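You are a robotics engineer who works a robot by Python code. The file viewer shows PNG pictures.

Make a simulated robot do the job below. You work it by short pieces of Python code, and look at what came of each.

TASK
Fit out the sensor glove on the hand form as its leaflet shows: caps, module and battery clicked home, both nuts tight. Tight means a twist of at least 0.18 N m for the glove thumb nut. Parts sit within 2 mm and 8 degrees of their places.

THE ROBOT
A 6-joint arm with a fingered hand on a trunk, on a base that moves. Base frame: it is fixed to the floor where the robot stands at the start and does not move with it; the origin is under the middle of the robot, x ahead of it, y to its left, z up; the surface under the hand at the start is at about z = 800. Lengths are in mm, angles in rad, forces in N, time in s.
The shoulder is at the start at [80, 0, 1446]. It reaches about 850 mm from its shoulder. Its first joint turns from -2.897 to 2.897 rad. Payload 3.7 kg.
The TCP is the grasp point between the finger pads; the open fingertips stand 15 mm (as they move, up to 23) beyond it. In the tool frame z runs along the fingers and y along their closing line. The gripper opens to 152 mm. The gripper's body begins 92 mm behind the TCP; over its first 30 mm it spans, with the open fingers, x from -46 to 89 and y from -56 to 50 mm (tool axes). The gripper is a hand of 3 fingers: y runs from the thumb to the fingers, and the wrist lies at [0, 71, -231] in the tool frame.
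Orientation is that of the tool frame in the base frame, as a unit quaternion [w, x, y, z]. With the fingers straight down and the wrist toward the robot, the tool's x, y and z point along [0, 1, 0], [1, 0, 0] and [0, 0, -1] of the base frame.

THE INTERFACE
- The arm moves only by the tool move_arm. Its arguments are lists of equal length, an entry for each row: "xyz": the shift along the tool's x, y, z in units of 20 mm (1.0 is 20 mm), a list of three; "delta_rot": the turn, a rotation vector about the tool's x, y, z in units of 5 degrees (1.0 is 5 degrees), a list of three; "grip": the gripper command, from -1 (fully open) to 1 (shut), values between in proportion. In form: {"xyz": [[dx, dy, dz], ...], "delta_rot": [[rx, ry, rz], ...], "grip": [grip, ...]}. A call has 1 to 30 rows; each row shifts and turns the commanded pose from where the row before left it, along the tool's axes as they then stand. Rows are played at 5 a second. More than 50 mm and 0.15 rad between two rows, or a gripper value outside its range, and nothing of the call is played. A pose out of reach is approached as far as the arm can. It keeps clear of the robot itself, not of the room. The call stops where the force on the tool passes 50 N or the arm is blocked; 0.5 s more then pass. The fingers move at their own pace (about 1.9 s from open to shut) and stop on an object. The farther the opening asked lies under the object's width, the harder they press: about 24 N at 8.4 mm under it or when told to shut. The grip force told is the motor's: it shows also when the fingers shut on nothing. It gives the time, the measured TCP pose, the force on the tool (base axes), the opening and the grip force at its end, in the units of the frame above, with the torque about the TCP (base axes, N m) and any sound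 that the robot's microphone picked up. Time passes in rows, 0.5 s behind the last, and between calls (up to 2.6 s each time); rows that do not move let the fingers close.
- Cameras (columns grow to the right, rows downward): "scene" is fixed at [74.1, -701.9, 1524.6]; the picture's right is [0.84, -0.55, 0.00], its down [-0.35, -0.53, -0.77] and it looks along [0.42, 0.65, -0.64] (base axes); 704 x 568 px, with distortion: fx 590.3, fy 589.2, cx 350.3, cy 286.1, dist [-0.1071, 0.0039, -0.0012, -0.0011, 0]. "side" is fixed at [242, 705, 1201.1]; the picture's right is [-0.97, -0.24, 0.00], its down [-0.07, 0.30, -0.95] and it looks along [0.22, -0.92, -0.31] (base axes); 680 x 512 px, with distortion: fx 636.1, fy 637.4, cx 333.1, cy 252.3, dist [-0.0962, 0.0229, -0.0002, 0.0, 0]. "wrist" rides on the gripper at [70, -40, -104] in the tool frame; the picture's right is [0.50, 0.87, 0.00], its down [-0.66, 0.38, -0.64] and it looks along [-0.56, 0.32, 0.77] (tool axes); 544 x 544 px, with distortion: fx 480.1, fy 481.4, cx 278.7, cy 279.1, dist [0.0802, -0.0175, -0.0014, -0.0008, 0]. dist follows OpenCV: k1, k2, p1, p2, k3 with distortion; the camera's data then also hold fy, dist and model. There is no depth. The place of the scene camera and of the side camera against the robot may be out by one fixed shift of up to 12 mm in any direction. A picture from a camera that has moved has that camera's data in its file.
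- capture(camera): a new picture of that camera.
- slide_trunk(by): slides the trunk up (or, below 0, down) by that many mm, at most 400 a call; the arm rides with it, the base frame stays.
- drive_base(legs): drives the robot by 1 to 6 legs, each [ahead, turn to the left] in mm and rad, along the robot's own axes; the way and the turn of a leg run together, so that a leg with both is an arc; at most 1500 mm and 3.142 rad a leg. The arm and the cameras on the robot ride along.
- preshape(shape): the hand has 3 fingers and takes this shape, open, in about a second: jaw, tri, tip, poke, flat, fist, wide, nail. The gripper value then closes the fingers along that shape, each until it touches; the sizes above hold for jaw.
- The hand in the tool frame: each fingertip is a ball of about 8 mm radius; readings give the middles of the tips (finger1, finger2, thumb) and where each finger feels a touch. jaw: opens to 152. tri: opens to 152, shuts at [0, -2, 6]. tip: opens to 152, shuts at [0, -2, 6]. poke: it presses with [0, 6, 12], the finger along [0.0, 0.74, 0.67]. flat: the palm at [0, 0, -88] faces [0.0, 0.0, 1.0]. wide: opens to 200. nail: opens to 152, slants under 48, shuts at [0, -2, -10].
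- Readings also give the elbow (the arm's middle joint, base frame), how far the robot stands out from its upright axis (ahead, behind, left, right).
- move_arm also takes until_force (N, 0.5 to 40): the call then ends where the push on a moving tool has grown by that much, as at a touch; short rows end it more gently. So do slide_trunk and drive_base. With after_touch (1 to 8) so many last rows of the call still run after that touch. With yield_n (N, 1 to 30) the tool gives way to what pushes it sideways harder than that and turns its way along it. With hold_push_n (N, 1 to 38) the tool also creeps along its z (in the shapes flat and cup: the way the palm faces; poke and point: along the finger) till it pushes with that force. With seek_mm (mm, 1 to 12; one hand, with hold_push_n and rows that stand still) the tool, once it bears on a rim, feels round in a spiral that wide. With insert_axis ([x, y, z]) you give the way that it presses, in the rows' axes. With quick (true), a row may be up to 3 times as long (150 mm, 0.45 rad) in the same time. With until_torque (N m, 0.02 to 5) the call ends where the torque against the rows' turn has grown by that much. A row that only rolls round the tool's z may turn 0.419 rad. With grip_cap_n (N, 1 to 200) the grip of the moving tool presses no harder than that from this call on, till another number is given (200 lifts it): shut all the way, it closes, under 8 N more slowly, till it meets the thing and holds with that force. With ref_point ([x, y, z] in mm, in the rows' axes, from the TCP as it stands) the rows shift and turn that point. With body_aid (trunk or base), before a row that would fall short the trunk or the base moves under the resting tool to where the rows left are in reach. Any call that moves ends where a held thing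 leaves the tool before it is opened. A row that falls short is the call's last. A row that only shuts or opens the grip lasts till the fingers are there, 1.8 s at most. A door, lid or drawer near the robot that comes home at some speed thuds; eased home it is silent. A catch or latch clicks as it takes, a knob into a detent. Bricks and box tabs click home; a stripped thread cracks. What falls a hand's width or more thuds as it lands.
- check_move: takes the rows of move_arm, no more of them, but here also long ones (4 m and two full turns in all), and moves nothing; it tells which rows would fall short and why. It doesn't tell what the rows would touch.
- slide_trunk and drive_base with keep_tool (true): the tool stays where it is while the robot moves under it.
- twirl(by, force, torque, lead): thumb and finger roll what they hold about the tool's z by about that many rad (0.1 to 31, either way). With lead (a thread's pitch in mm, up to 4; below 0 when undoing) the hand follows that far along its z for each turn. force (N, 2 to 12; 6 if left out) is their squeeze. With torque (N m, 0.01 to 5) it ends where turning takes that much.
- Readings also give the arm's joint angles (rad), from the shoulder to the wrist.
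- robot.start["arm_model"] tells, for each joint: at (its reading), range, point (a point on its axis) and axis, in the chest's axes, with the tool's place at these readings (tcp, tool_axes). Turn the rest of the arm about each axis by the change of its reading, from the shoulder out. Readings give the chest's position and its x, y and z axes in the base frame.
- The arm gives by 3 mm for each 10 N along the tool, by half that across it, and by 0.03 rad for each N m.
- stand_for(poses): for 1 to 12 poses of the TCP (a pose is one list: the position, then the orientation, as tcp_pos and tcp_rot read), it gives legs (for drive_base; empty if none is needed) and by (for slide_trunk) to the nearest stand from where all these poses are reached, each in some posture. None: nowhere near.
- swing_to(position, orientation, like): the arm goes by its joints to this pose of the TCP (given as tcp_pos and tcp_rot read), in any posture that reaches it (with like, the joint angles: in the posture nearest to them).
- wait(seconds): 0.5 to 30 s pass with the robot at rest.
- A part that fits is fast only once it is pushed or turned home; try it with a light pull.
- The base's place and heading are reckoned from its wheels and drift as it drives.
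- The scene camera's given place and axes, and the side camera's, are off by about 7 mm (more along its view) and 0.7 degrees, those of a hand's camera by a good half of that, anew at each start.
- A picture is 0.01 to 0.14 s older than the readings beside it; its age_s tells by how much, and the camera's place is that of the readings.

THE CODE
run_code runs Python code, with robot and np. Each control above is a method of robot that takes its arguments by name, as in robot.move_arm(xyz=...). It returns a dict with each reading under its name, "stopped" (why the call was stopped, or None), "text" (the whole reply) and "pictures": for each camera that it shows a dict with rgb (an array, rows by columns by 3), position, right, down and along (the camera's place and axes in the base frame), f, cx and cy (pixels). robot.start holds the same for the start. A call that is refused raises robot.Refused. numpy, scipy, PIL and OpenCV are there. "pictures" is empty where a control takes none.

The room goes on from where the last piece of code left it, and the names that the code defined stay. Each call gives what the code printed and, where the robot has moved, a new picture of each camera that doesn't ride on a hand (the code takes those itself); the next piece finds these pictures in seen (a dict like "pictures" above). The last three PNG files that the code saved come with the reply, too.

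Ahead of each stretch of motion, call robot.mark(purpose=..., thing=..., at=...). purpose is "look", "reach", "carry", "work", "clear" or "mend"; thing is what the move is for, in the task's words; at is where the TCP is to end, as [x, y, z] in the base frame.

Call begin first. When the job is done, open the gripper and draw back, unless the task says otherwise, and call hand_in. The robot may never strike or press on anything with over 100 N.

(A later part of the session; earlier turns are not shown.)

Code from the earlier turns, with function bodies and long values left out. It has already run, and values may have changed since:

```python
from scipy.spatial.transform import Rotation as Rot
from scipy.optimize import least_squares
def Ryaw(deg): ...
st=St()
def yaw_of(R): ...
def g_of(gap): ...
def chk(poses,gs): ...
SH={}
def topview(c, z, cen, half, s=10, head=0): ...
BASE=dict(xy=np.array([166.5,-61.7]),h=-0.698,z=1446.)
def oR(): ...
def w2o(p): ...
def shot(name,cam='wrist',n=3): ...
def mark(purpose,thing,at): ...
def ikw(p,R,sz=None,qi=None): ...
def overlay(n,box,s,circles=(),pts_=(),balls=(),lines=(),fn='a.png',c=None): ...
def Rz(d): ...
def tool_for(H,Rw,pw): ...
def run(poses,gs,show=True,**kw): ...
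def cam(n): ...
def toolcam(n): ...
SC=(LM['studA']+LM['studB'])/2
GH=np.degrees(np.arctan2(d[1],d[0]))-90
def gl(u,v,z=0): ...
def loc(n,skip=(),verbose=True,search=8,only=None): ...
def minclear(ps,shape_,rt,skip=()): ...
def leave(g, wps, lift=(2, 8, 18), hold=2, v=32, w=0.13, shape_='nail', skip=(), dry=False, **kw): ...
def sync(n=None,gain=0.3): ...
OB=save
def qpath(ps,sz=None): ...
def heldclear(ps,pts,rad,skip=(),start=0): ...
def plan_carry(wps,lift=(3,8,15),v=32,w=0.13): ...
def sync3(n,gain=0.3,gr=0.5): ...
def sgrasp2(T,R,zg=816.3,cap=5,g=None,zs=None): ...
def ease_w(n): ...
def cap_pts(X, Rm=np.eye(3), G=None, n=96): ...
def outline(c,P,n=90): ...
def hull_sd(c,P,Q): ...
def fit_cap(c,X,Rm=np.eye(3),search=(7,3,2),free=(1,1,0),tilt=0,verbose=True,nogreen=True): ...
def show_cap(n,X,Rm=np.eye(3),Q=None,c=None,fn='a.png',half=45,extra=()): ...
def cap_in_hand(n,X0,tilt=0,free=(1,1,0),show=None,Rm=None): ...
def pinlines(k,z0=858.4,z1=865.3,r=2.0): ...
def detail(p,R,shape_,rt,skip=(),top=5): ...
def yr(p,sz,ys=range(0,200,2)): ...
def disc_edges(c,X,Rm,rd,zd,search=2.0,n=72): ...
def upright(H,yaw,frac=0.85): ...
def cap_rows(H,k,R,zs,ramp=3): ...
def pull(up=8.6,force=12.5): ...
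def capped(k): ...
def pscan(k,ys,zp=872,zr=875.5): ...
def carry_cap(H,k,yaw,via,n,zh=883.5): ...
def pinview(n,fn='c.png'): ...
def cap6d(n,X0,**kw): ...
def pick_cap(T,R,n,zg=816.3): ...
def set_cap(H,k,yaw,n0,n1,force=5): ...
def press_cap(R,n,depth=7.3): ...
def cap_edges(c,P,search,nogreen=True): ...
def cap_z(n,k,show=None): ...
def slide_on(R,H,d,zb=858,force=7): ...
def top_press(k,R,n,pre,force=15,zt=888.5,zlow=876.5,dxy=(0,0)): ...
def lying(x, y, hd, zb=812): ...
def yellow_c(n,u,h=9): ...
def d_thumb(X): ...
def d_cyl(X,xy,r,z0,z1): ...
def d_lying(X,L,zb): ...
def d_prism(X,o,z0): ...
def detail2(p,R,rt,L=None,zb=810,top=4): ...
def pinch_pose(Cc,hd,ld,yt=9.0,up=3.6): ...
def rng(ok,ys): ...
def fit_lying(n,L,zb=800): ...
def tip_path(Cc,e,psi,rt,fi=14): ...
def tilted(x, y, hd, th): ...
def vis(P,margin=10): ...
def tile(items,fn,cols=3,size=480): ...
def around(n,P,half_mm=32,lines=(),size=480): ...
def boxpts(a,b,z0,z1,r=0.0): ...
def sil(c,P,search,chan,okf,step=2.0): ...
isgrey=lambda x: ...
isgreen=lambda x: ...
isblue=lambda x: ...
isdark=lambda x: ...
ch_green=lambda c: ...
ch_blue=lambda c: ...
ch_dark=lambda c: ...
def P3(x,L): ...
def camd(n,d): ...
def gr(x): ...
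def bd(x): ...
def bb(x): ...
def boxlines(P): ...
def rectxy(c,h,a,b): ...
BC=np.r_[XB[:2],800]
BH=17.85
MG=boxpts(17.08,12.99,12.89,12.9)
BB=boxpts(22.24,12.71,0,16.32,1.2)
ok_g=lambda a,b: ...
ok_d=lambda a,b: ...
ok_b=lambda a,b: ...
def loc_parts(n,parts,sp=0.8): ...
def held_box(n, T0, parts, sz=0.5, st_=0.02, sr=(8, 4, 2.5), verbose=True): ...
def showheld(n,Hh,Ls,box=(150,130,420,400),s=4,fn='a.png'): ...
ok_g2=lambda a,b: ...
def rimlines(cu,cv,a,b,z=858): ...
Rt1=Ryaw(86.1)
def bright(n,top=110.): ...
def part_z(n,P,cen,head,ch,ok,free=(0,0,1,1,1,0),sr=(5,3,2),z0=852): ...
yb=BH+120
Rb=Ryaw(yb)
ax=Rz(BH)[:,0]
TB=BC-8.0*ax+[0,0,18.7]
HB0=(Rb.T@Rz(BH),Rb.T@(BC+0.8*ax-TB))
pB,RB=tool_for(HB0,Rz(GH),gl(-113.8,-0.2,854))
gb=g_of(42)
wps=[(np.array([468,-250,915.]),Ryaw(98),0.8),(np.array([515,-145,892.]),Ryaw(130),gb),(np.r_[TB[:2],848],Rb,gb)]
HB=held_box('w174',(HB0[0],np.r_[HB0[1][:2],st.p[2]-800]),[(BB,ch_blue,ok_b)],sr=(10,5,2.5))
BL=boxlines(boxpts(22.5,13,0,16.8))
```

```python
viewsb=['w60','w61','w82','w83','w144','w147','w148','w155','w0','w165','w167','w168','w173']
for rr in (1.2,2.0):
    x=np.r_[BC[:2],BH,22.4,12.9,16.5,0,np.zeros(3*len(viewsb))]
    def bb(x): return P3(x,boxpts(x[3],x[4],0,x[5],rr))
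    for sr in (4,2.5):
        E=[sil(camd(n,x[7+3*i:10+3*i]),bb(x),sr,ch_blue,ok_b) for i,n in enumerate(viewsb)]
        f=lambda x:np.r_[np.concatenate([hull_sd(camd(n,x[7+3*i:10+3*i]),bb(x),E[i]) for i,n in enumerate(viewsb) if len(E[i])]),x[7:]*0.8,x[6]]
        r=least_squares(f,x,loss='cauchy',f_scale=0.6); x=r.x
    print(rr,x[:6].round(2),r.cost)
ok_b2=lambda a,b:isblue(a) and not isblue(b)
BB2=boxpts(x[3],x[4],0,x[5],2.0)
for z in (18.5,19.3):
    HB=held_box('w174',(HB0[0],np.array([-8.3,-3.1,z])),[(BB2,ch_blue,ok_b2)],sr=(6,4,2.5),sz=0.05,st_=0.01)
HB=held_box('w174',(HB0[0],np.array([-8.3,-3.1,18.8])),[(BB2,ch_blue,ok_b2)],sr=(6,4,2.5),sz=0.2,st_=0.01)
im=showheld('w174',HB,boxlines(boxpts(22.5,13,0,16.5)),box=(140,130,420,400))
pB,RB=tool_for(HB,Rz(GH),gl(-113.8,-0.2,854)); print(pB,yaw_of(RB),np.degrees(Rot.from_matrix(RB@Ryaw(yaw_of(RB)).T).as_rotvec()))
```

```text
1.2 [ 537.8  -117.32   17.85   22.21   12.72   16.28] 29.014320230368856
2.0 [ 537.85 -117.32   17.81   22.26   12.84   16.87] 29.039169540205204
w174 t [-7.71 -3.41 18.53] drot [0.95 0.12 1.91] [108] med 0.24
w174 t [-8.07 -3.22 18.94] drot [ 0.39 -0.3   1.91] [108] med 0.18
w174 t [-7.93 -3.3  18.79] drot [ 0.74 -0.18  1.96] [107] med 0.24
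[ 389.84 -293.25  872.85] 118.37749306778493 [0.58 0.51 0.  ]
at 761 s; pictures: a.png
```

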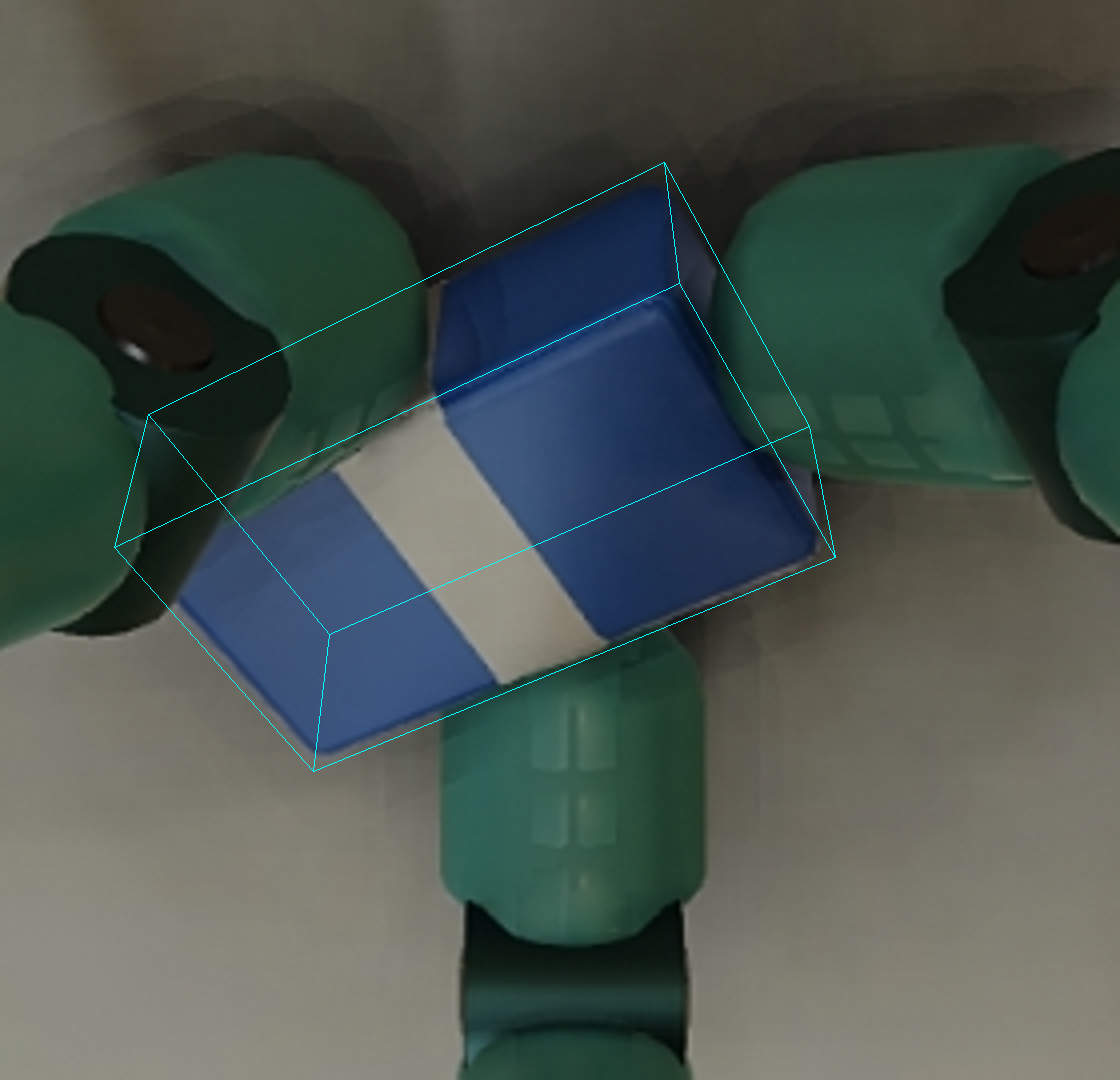

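```python
sync(); st.cR=Rb.copy()
Rt2=Ryaw(118.4); pB=gl(-113.8,-0.2,854)-Rt2@HB[1]; hov=np.r_[pB[:2],889]
wps=[(np.array([508,-137,872.]),Ryaw(135),1),(np.array([440,-215,899.]),Ryaw(126),1),(np.r_[pB[0]+6,pB[1]+10,896.],Ryaw(119),1),(hov,Rt2,1)]
ps,gs=plan_carry(wps,lift=(2,7,16),v=27)
skip=('batt','mat')
t=chk(ps,gs).split('\n')[0]; mcl=minclear(ps,'jaw',22,skip); hc=heldclear(ps,boxpts(22,13,0,1)@HB[0].T+HB[1],0,skip)
print(len(ps),t,mcl,hc)
if t.startswith('every') and mcl[0][0]>8 and min(hc)[0]>8:
    mark('carry','battery',pB)
    r=run(ps,gs)
    w=shot('w175',n=8); loc('w175')
    HB2=held_box('w175',HB,[(BB2,ch_blue,ok_b2)],sr=(6,4,2.5),sz=0.3,st_=0.02)
    bright('w175',130.)
    im=overlay('tmp',(0,0,544,544),2,lines=rimlines(-62,-0.1,17.25,21.35)+rimlines(-113.8,-0.2,25.8,16.3))
```

```text
15 would fall short: row 12, 13, 14, 15 (row 12: the arm would meet the robot's body; short by 21.0 mm and 0.035 rad; another posture of the arm reaches the last pose; with body_aid the robot looks for a place from which the rows are in reach) ((15.2, 'pk2'), 14) [(59.7, 'board'), (59.7, 'board'), (60.0, 'board'), (58.9, 'board'), (59.3, 'board'), (60.0, 'board'), (57.0, 'thumb'), (46.6, 'b_white'), (33.8, 'c_thumbbase'), (26.0, 'c_thumbbase'), (28.8, 'palm'), (20.3, 'mod'), (14.2, 'mod'), (16.4, 'mod'), (11.9, 'pk2')]
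at 761 s; pictures: scene, side
```

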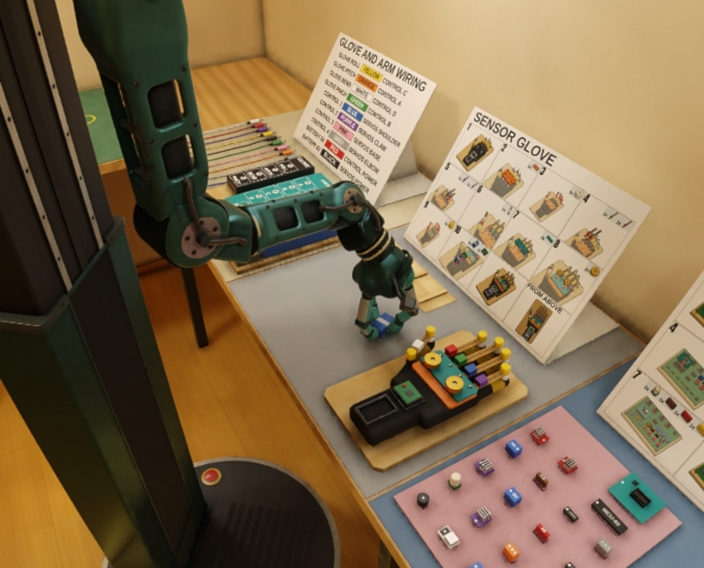

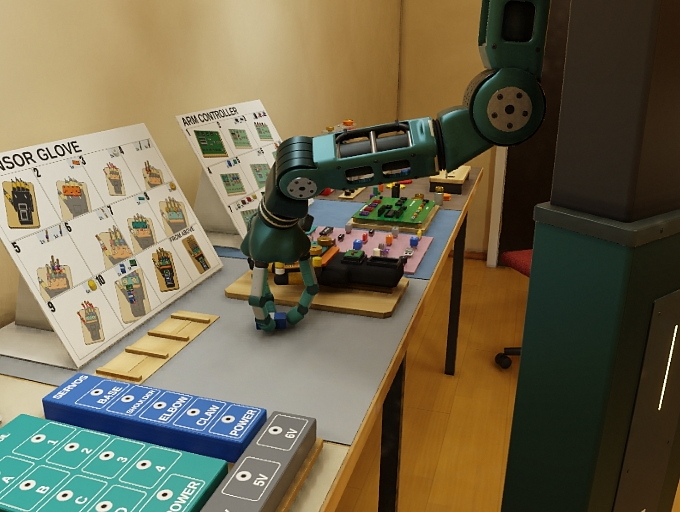

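```python
print(chk(ps,gs))
print(qpath(ps).round(3)[8:])
print(BASE); 
def quat(R):
    q=Rot.from_matrix(R).as_quat(); return [float(q[3]),float(q[0]),float(q[1]),float(q[2])]
poses=[list(map(float,w2o(p)))+quat(oR().T@R) for p,R in [(hov,Rt2),(pB,Rt2),(gl(-113.8,0,878),Rt2)]]
print(robot.stand_for(poses=poses))
```

```text
would fall short: row 12, 13, 14, 15 (row 12: the arm would meet the robot's body; short by 21.0 mm and 0.035 rad; another posture of the arm reaches the last pose; with body_aid the robot looks for a place from which the rows are in reach)
fingertips at the last pose, as now bent (base frame): [[371.0, -290.0, 884.0], [403.0, -270.0, 883.0], [401.0, -309.0, 883.0]]
[[-0.59 -0.33  0.    1.98 -0.52 -1.16 -2.27  0.    0.59]
 [-0.48 -0.36  0.    2.01 -0.48 -1.13 -2.34  0.    0.56]
 [-0.36 -0.38  0.    2.02 -0.44 -1.08 -2.42  0.    0.55]
 [-0.23 -0.39  0.    2.02 -0.38 -1.04 -2.52  0.    0.48]
 [-0.1  -0.38  0.    2.02 -0.32 -1.   -2.63  0.    0.38]
 [-0.01 -0.38  0.    2.   -0.28 -0.98 -2.7   0.    0.3 ]
 [ 0.03 -0.37  0.    1.98 -0.26 -0.95 -2.73  0.    0.27]]
{'xy': array([166.5, -61.7]), 'h': -0.698, 'z': 1476.2}
{'stopped': None, 'text': 'legs: []\nby: 0.0', 'legs': [], 'by': 0.0, 'pictures': {}}
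at 761 s; pictures: scene, side
```

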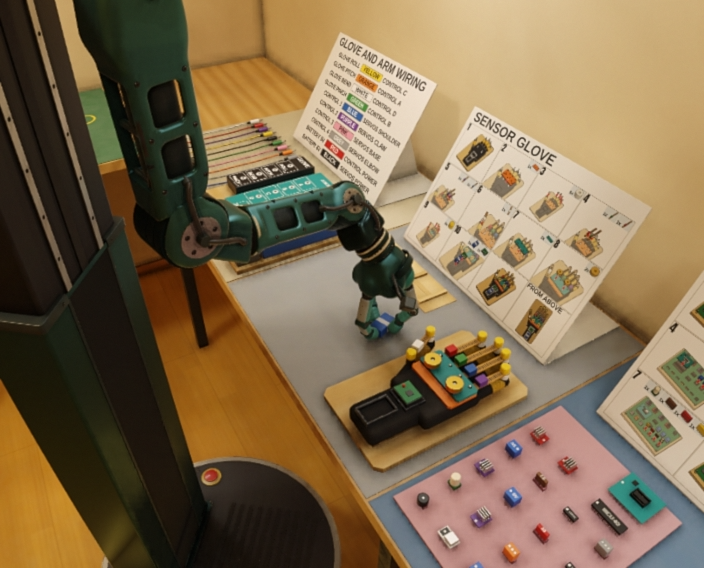

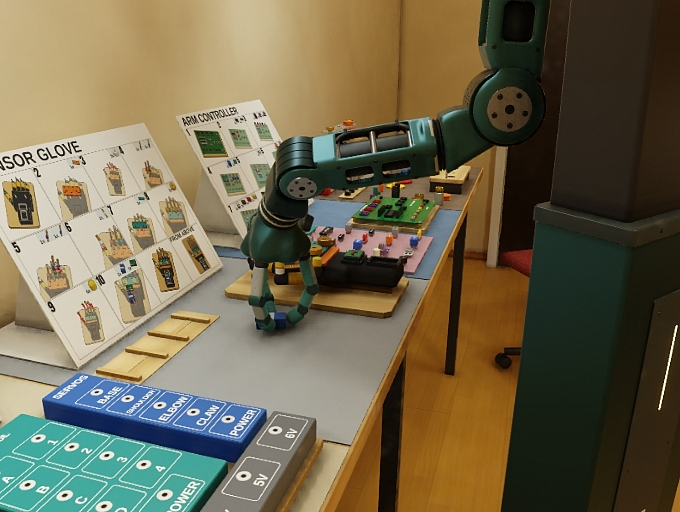

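```python
hd=np.array([np.cos(BASE['h']),np.sin(BASE['h']),0]); lf=np.array([-hd[1],hd[0],0])
def reach(p,R):
    t=chk([(np.array([520,-200,900.]),Ryaw(125)),(np.array(p)+60*hd,R),(np.array(p),R)],[1,1,1]).split('\n')[0]; return t
for z in (860,873,890,930,990,1060):
    out=[]
    for d in (0,5,10,15,20,30,40):
        p=np.r_[pB[:2],z]+d*hd; t=reach(p,Rt2); out.append((d,'ok' if t.startswith('every') else 'no',round(float(ikw(p,Rt2)[0][1]),3)))
    print(z,out)
```

```text
860 [(0, 'ok', -0.357), (5, 'ok', -0.343), (10, 'ok', -0.328), (15, 'ok', -0.314), (20, 'ok', -0.3), (30, 'ok', -0.271), (40, 'ok', -0.243)]
873 [(0, 'ok', -0.364), (5, 'ok', -0.349), (10, 'ok', -0.335), (15, 'ok', -0.32), (20, 'ok', -0.306), (30, 'ok', -0.277), (40, 'ok', -0.248)]
890 [(0, 'ok', -0.37), (5, 'ok', -0.355), (10, 'ok', -0.341), (15, 'ok', -0.326), (20, 'ok', -0.311), (30, 'ok', -0.282), (40, 'ok', -0.253)]
930 [(0, 'ok', -0.372), (5, 'ok', -0.357), (10, 'ok', -0.342), (15, 'ok', -0.327), (20, 'ok', -0.311), (30, 'ok', -0.281), (40, 'ok', -0.251)]
990 [(0, 'ok', -0.338), (5, 'ok', -0.322), (10, 'ok', -0.306), (15, 'ok', -0.29), (20, 'ok', -0.275), (30, 'ok', -0.243), (40, 'ok', -0.213)]
1060 [(0, 'ok', -0.224), (5, 'ok', -0.208), (10, 'ok', -0.193), (15, 'ok', -0.177), (20, 'ok', -0.162), (30, 'ok', -0.132), (40, 'ok', -0.102)]
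at 761 s; pictures: scene, side
```

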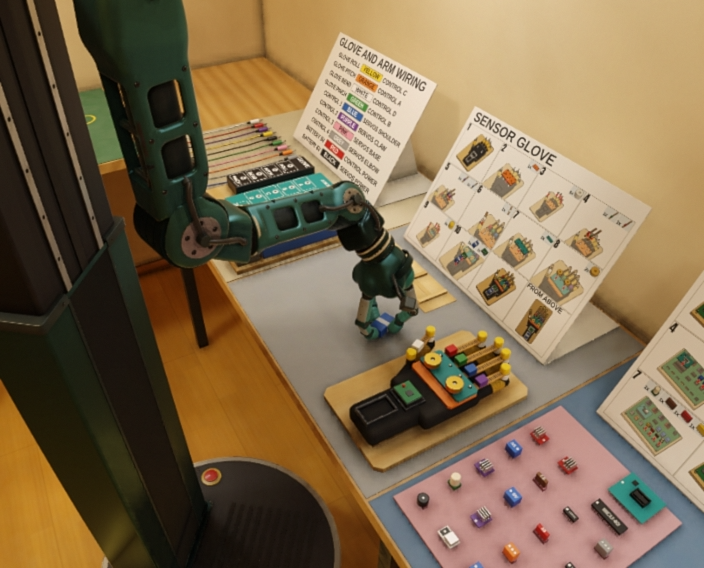

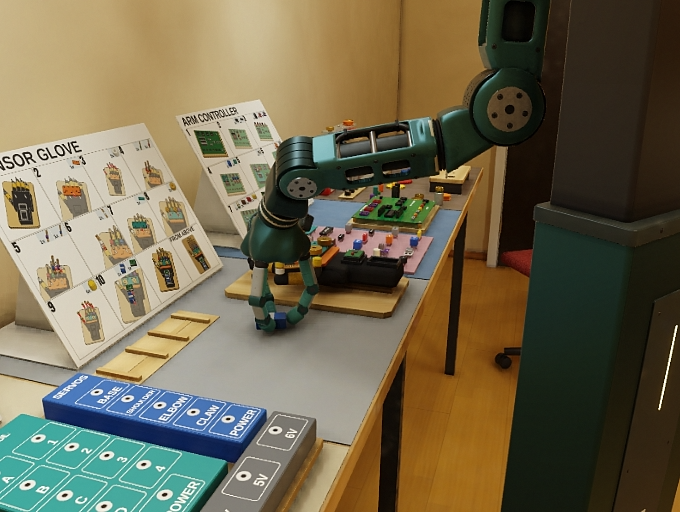

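```python
for z in (868,873,882,889,897):
    out=[]
    for d in (0,-2,-4,-6,-8,-11,-15):
        p=np.r_[pB[:2],z]+d*hd; t=reach(p,Rt2); out.append((d,'ok' if t.startswith('every') else 'no',round(float(ikw(p,Rt2)[0][1]),3)))
    print(z,out)
hov=np.r_[pB[:2],887]
wps=[(np.array([512,-137,872.]),Ryaw(132),1),(np.array([462,-215,901.]),Ryaw(120),1),(np.array([418,-276,898.]),Ryaw(116),1),(np.r_[pB[0]+6,pB[1]+2,892.],Ryaw(118),1),(hov,Rt2,1)]
ps,gs=plan_carry(wps,lift=(2,7,16),v=27)
t=chk(ps,gs).split('\n')[0]; mcl=minclear(ps,'jaw',22,skip); hc=heldclear(ps,boxpts(22,13,0,1)@HB[0].T+HB[1],0,skip)
print(len(ps),t,mcl,hc); print(qpath(ps)[:,[0,1,6]].round(3).T)
```

```text
868 [(0, 'ok', -0.361), (-2, 'ok', -0.367), (-4, 'ok', -0.373), (-6, 'ok', -0.379), (-8, 'ok', -0.384), (-11, 'ok', -0.393), (-15, 'no', -0.405)]
873 [(0, 'ok', -0.364), (-2, 'ok', -0.37), (-4, 'ok', -0.375), (-6, 'ok', -0.381), (-8, 'ok', -0.387), (-11, 'ok', -0.396), (-15, 'no', -0.407)]
882 [(0, 'ok', -0.367), (-2, 'ok', -0.373), (-4, 'ok', -0.379), (-6, 'ok', -0.385), (-8, 'ok', -0.391), (-11, 'ok', -0.4), (-15, 'no', -0.411)]
889 [(0, 'ok', -0.37), (-2, 'ok', -0.376), (-4, 'ok', -0.382), (-6, 'ok', -0.387), (-8, 'ok', -0.393), (-11, 'ok', -0.402), (-15, 'no', -0.414)]
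897 [(0, 'ok', -0.372), (-2, 'ok', -0.378), (-4, 'ok', -0.384), (-6, 'ok', -0.39), (-8, 'ok', -0.395), (-11, 'no', -0.404), (-15, 'no', -0.416)]
15 every row is in reach ((13.2, 'pk2'), 14) [(59.7, 'board'), (59.7, 'board'), (60.0, 'board'), (59.1, 'board'), (59.8, 'board'), (59.3, 'thumb'), (49.0, 'c_thumbtip'), (34.1, 'b_white'), (20.6, 'b_white'), (14.0, 'c_thumbbase'), (21.8, 'c_thumbbase'), (11.8, 'led'), (13.5, 'mod'), (12.5, 'mod'), (9.9, 'pk2')]
[[-0.88 -0.88 -0.88 -0.87 -0.86 -0.82 -0.76 -0.68 -0.58 -0.47 -0.35 -0.23 -0.11 -0.    0.03]
 [-0.1  -0.1  -0.11 -0.13 -0.15 -0.18 -0.22 -0.25 -0.27 -0.29 -0.31 -0.32 -0.34 -0.36 -0.37]
 [-2.   -2.01 -2.04 -2.04 -2.06 -2.07 -2.1  -2.15 -2.2  -2.25 -2.34 -2.43 -2.55 -2.68 -2.73]]
at 761 s; pictures: scene, side
```

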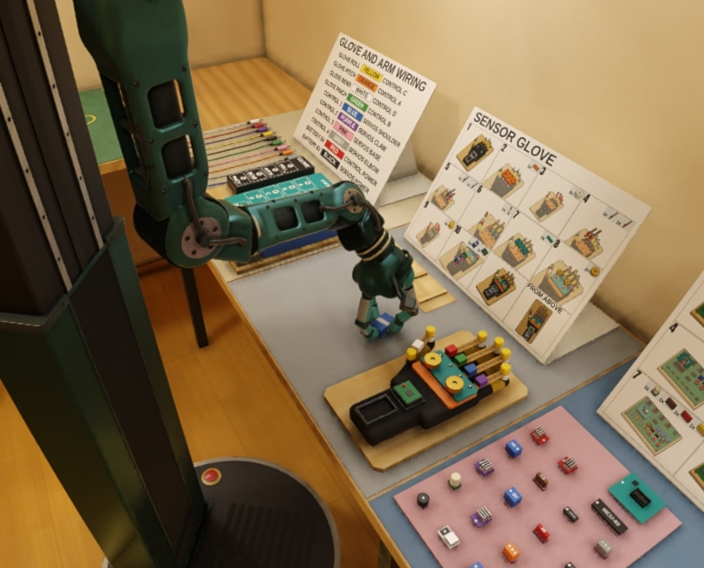

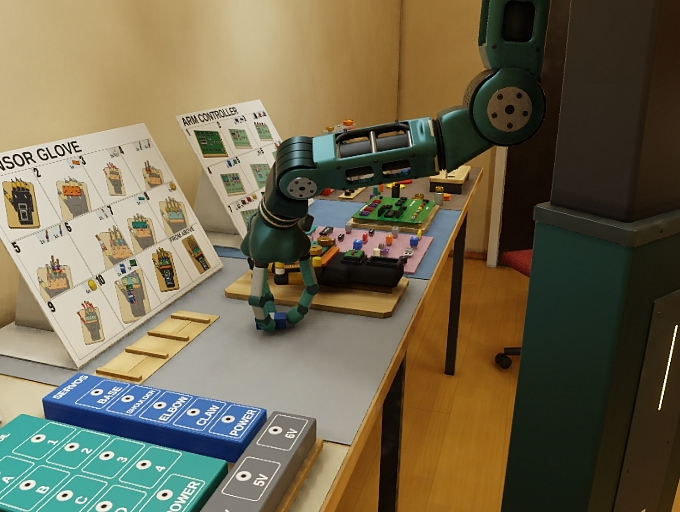

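```python
hov=np.r_[pB[:2],888]
wps=[(np.array([513,-135,874.]),Ryaw(132),1),(np.array([463,-215,905.]),Ryaw(120),1),(np.array([419,-276,901.]),Ryaw(116),1),(np.r_[pB[0]+6,pB[1]+2,894.],Ryaw(118),1),(hov,Rt2,1)]
ps,gs=plan_carry(wps,lift=(2,7,16),v=26)
t=chk(ps,gs).split('\n')[0]; print(len(ps),t)
if t.startswith('every'):
    mark('carry','battery',pB)
    r=run(ps,gs)
    w=shot('w175',n=8); loc('w175')
    HB2=held_box('w175',HB,[(BB2,ch_blue,ok_b2)],sr=(6,4,2.5),sz=0.3,st_=0.02)
    bright('w175',130.)
    im=overlay('tmp',(0,0,544,544),2,lines=rimlines(-62,-0.1,17.25,21.35)+rimlines(-113.8,-0.2,25.8,16.3))
```

```text
15 every row is in reach
t 764.1 p [ 389.06 -293.53  887.68] yaw 118.33 tilt [-0.08 -0.14] | rd-cmd [-0.9   0.05 -0.1 ] fk-cmd [-0.33 -0.99 -0.54] dR [-0.08 -0.14 -0.07]
   F [0.3, 0.2, -0.7] M [0.03, -0.01, 0.0] gap 27.7 ff 8.1 stop None q [0.035, -0.37, 0.0, 1.969, -0.264, -0.942, -2.726] trunk 1476.2
   tips [[16.8, 9.8, 4.9], [-20.0, 10.0, 6.0], [-0.5, -21.0, 6.6]]
   >> touch: [[10.3, 6.4, 5.5], [-17.4, 5.5, 6.6], [-2.8, -15.8, 6.2]]
no landmarks
w175 t [-7.93 -3.57 18.68] drot [-0.85  1.16 -0.8 ] [81] med 0.23
at 764 s; pictures: scene, side, a.png
```

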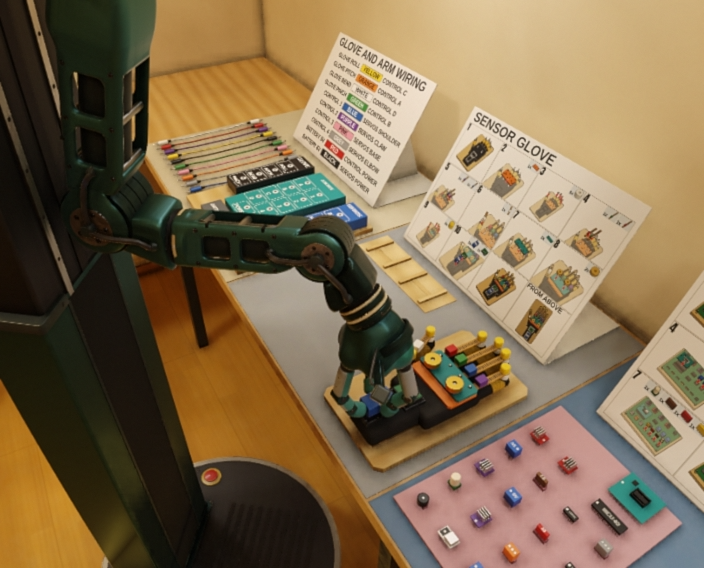

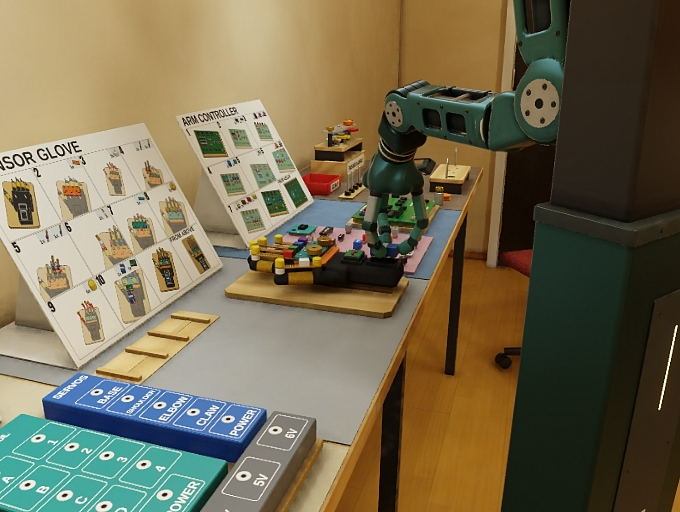

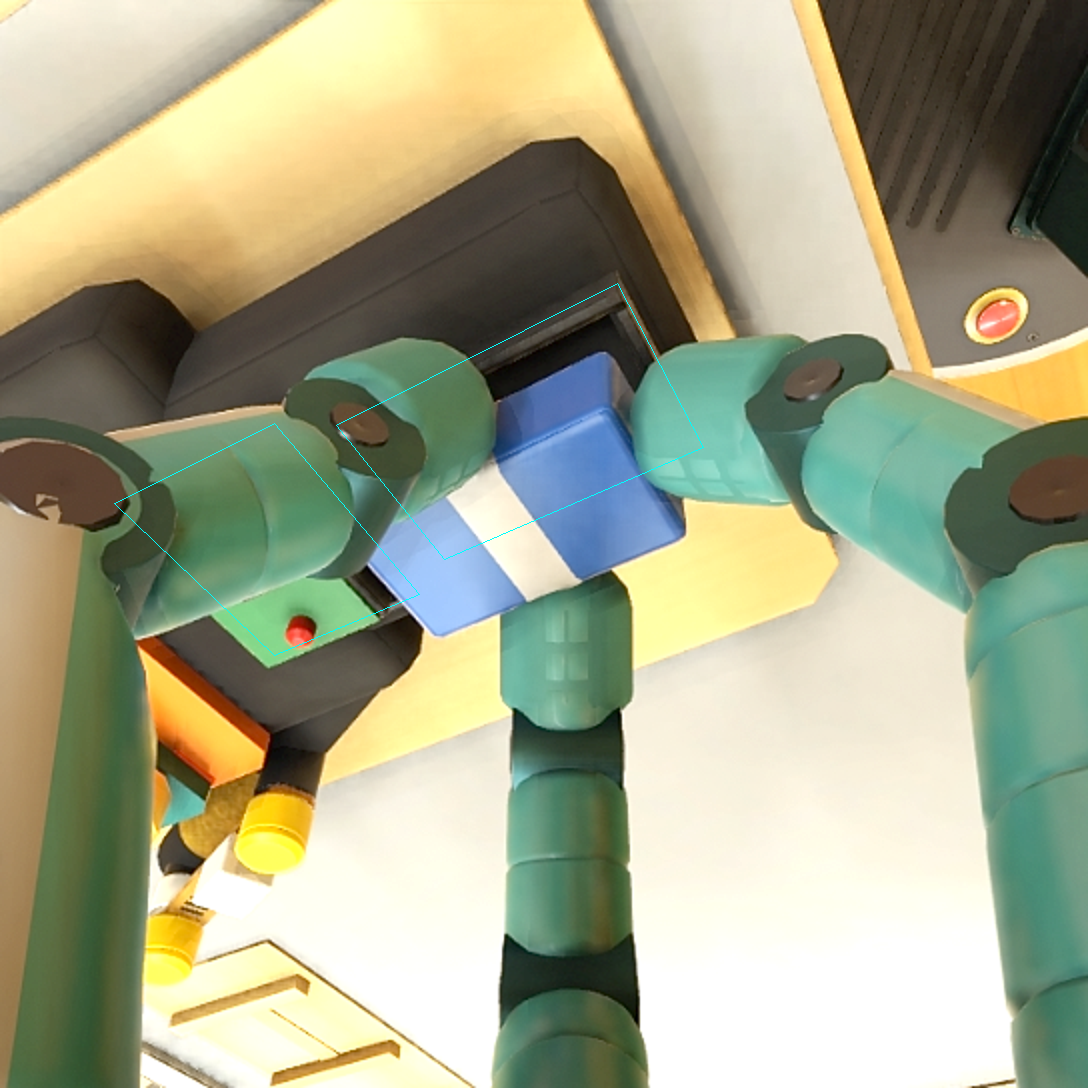

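```python
w=shot('w175b',n=14); w['ep']=SH['w175']['pp']; w['eR']=SH['w175']['pR']
bright('w175b',80.)
topview(cam('tmp'),858,gl(-128,-8)[:2],(20,20),24,head=GH).save('c.png')
HB2=held_box('w175b',HB,[(BB2,ch_blue,ok_b2)],sr=(6,4,2.5),sz=0.3,st_=0.02)
im=overlay('tmp',(170,125,360,330),5.5,lines=[l@HB2[0].T+HB2[1] for l in boxlines(boxpts(22.2,12.8,0,16.5))],c=toolcam('tmp'),fn='a.png')
p=SH['w175b']; Rw=p['eR']@HB2[0]; b=p['ep']+p['eR']@HB2[1]
def uv_of(P): return Rz(GH)[:2,:2].T@(np.array(P)[:2]-SC[:2])
print('battery bottom centre',b,'uv',uv_of(b),'heading',np.degrees(np.arctan2(Rw[1,0],Rw[0,0])),GH,'up',Rw[:,2]); print(uv_of(cam('tmp')['position']),cam('tmp')['position'][2])
print(part_z('w175b',MG,gl(-62.1,-0.2),GH+90,ch_green,ok_g2,free=(1,1,0,0,0,0),z0=852))
```

```text
w175b t [-7.93 -3.6  18.7 ] drot [-0.62  1.23 -0.72] [79] med 0.23
battery bottom centre [ 397.8  -292.96  869.  ] uv [-114.17   -1.  ] heading -2.9049234393106516 -3.577155376401933 up [0.01 0.01 1.  ]
[-160.9   -74.12] 994.1712799226857
w175b bottom z 852.00 dxy [1.9  1.47] rot [-0.   -0.02  0.01] 54 med 0.24
[ 1.9   1.47  0.   -0.   -0.01  0.  ]
at 764 s; pictures: c.png, a.png
```

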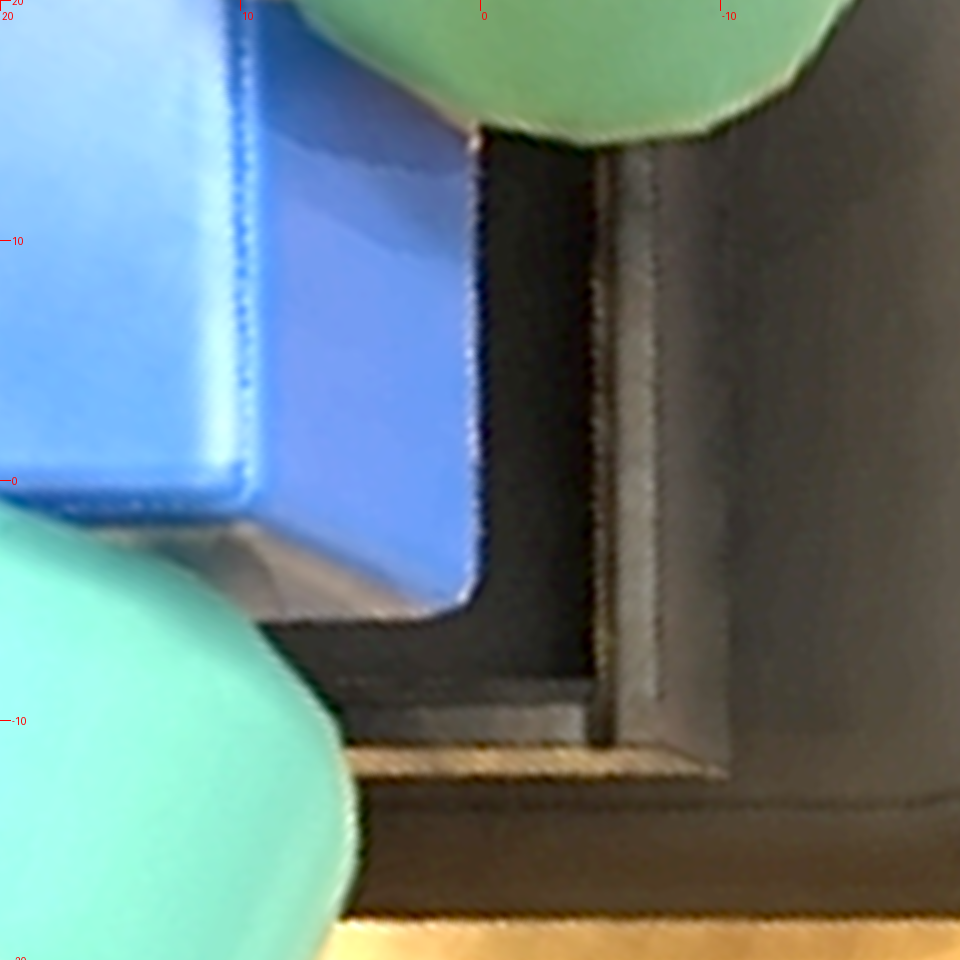

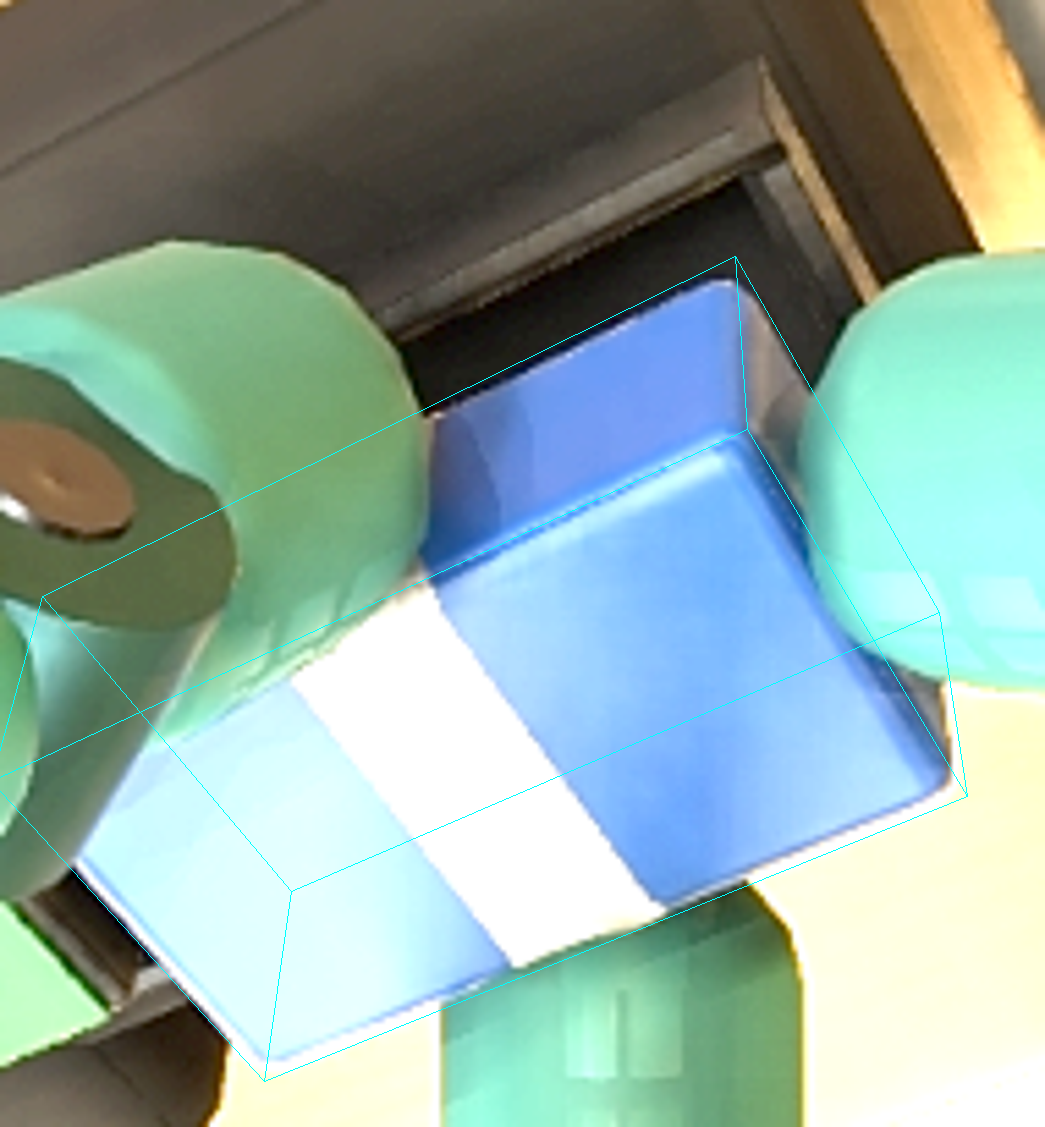

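```python
HB=HB2; sync(); print(st.cp); st.cR=Rt2.copy()
Rt2b=Ryaw(117.8); T=np.array([389.95,-292.15])
ps=[(np.r_[T,z],Rt2b) for z in (886,883,880.5,878.5,877,875.5,874,872.7,871.4,870.2,869)]
print(chk(ps,[1]*len(ps)).split('\n')[0])
mark('carry','battery',np.r_[T,872.5])
r=run(ps,[1]*len(ps),until_force=3)
w=shot('w176',n=8); w['ep']=w['pp'].copy(); w['eR']=w['pR'].copy()
HB3=held_box('w176',HB,[(BB2,ch_blue,ok_b2)],sr=(6,4,2.5),sz=0.3,st_=0.02)
b=w['ep']+w['eR']@HB3[1]; print('battery bottom',b,uv_of(b))
bright('w176',90.)
topview(cam('tmp'),858,gl(-128,-8)[:2],(20,20),24,head=GH).save('c.png')
im=overlay('tmp',(170,125,360,330),5.5,fn='a.png')
```

```text
[ 390.43 -293.66  887.92]
every row is in reach
t 765.8 p [ 389.84 -292.93  878.47] yaw 118.33 tilt [-0.11 -0.03] | rd-cmd [ 0.12 -1.48  9.5 ] fk-cmd [-0.33 -0.08  9.44] dR [-0.11 -0.03  0.53]
   F [0.1, 0.2, -0.1] M [0.01, 0.0, -0.02] gap 28.2 ff 8.0 stop stopped in row 6: the force on the tool changed by as much as was asked; the commanded pose now lies on the row's line, as far along as the tool got q [0.026, -0.368, 0.0, 1.934, -0.276, -0.915, -2.707] trunk 1476.2
   tips [[16.8, 9.8, 4.9], [-20.2, 11.3, 5.0], [-0.5, -21.0, 6.6]]
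   >> touch: [[10.6, 5.8, 4.9], [-17.3, 7.0, 5.2], [-3.4, -16.1, 5.8]]
   >> stopped in row 6: the force on the tool changed by as much as was asked; the commanded pose now lies on the row's line, as far along as the tool got
   (resync)
w176 t [-8.97 -2.71 19.06] drot [-9.56  2.31 -4.76] [76] med 0.26
battery bottom [ 399.03 -291.09  859.42] [-113.06    0.95]
at 766 s; pictures: scene, side, c.png, a.png
```

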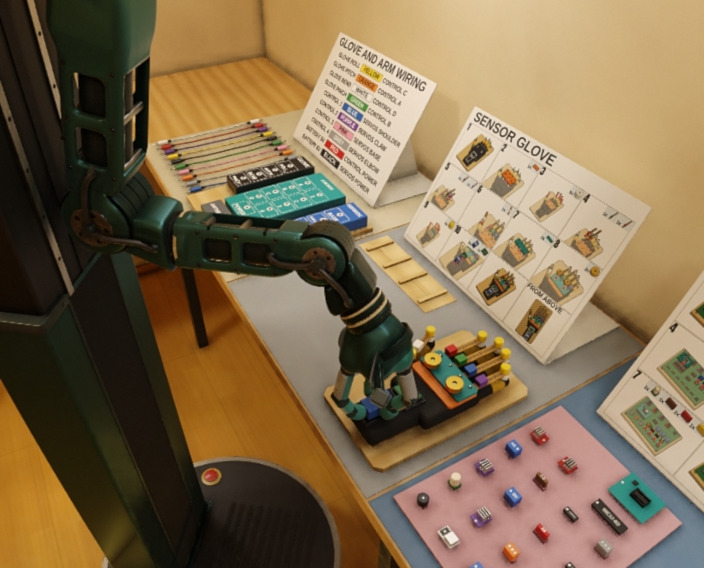

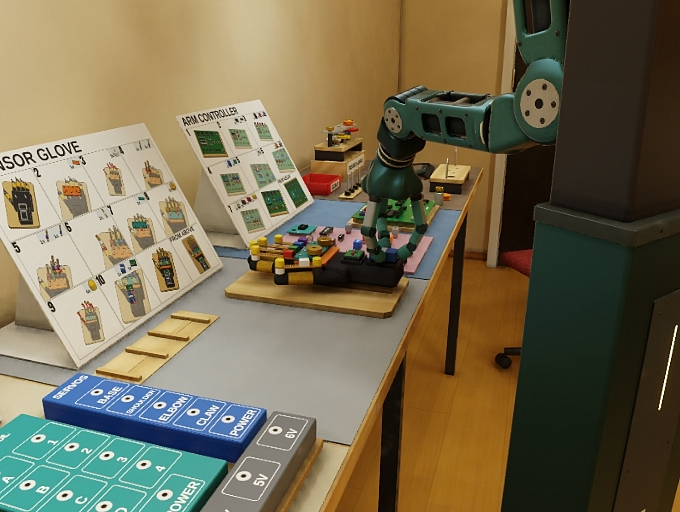

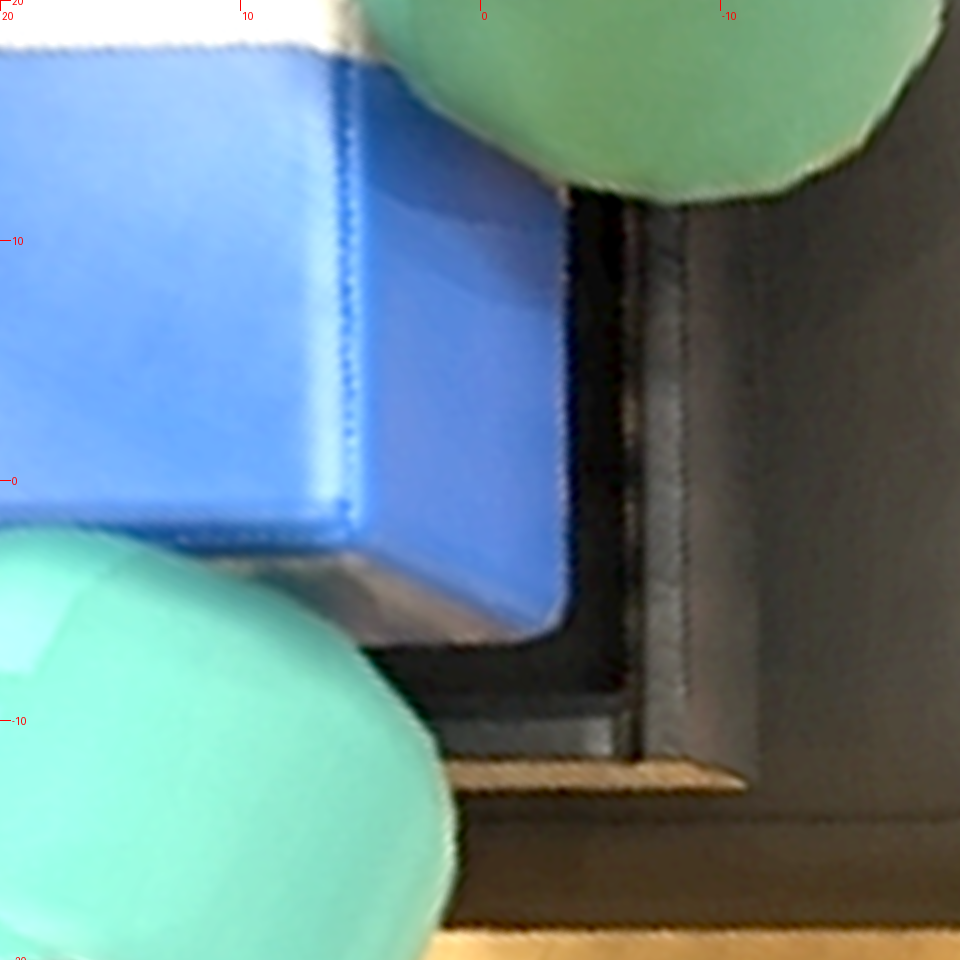

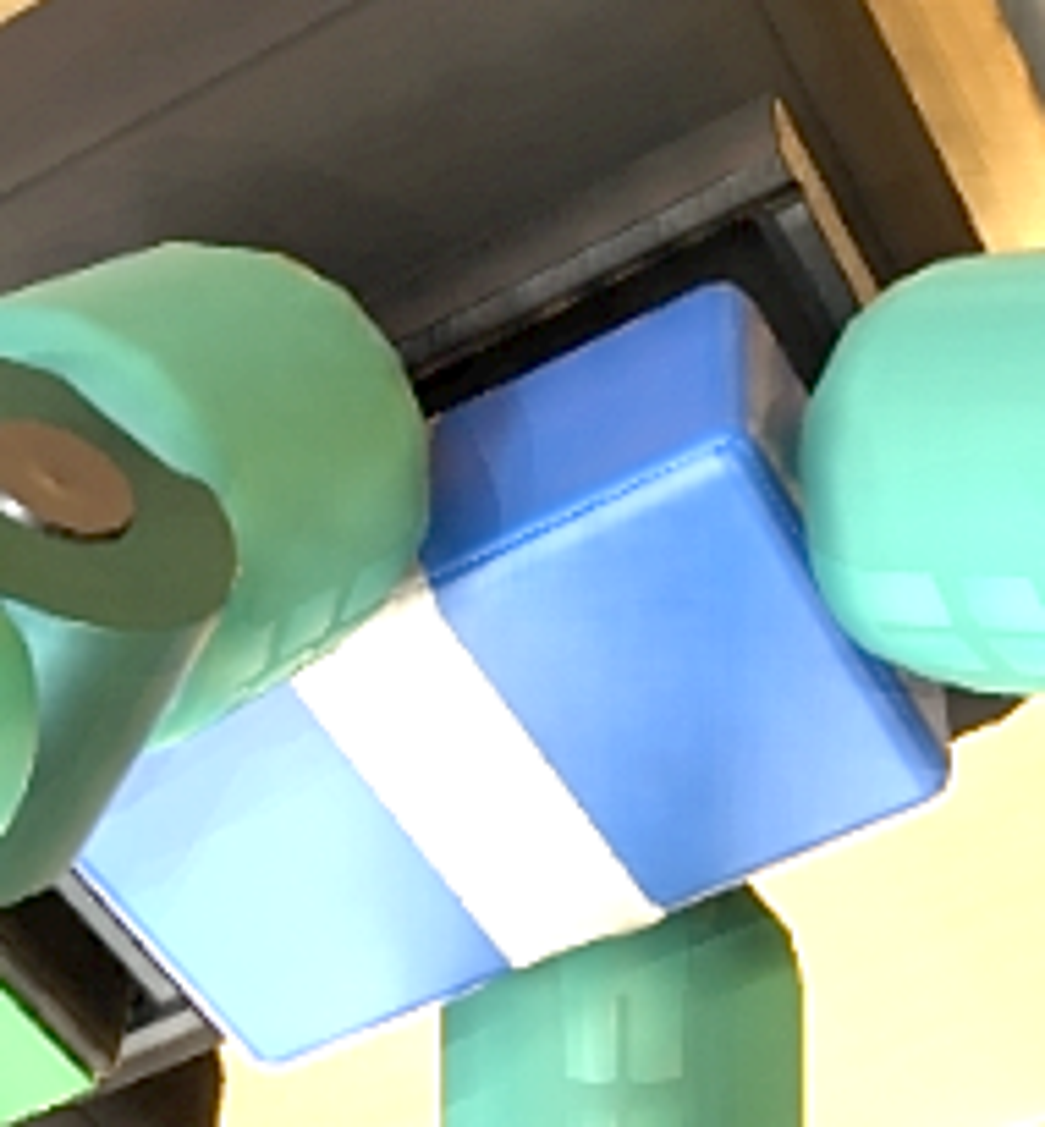

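```python
sync(); print(st.cp); st.cR=Rt2b.copy()
T=np.array([389.0,-292.6]); z0=st.cp[2]
ps=[(np.r_[T,z],Rt2b) for z in (z0-0.3,877.2,876,874.8,873.6,872.4,871.2,870,868.8)]
r=run(ps,[1]*len(ps),until_force=5)
w=shot('w177',n=8); w['ep']=w['pp'].copy(); w['eR']=w['pR'].copy()
bright('w177',90.)
topview(cam('tmp'),858,gl(-128,-8)[:2],(20,20),24,head=GH).save('c.png')
im=overlay('tmp',(170,125,360,330),5.5,fn='a.png')
```

```text
[ 389.95 -292.24  877.92]
t 767.9 p [ 389.67 -292.73  874.74] yaw 118.33 tilt [-0.11 -0.03] | rd-cmd [ 1.48 -0.13  5.8 ] fk-cmd [-0.15 -0.13  6.08] dR [-0.11 -0.03  0.53]
   F [1.6, -0.6, 2.4] M [0.02, -0.07, 0.01] gap 28.2 ff 8.0 stop stopped in row 8: the force on the tool changed by as much as was asked; the commanded pose now lies on the row's line, as far along as the tool got q [0.031, -0.368, 0.0, 1.92, -0.276, -0.899, -2.707] trunk 1476.2
   tips [[16.8, 9.8, 4.9], [-20.2, 11.3, 5.0], [-0.5, -21.0, 6.6]]
   >> touch: [[10.6, 6.2, 4.5], [-16.8, 5.6, 5.3], [-3.2, -16.4, 5.9]]
   >> stopped in row 8: the force on the tool changed by as much as was asked; the commanded pose now lies on the row's line, as far along as the tool got
   (resync)
at 768 s; pictures: scene, side, c.png, a.png
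```

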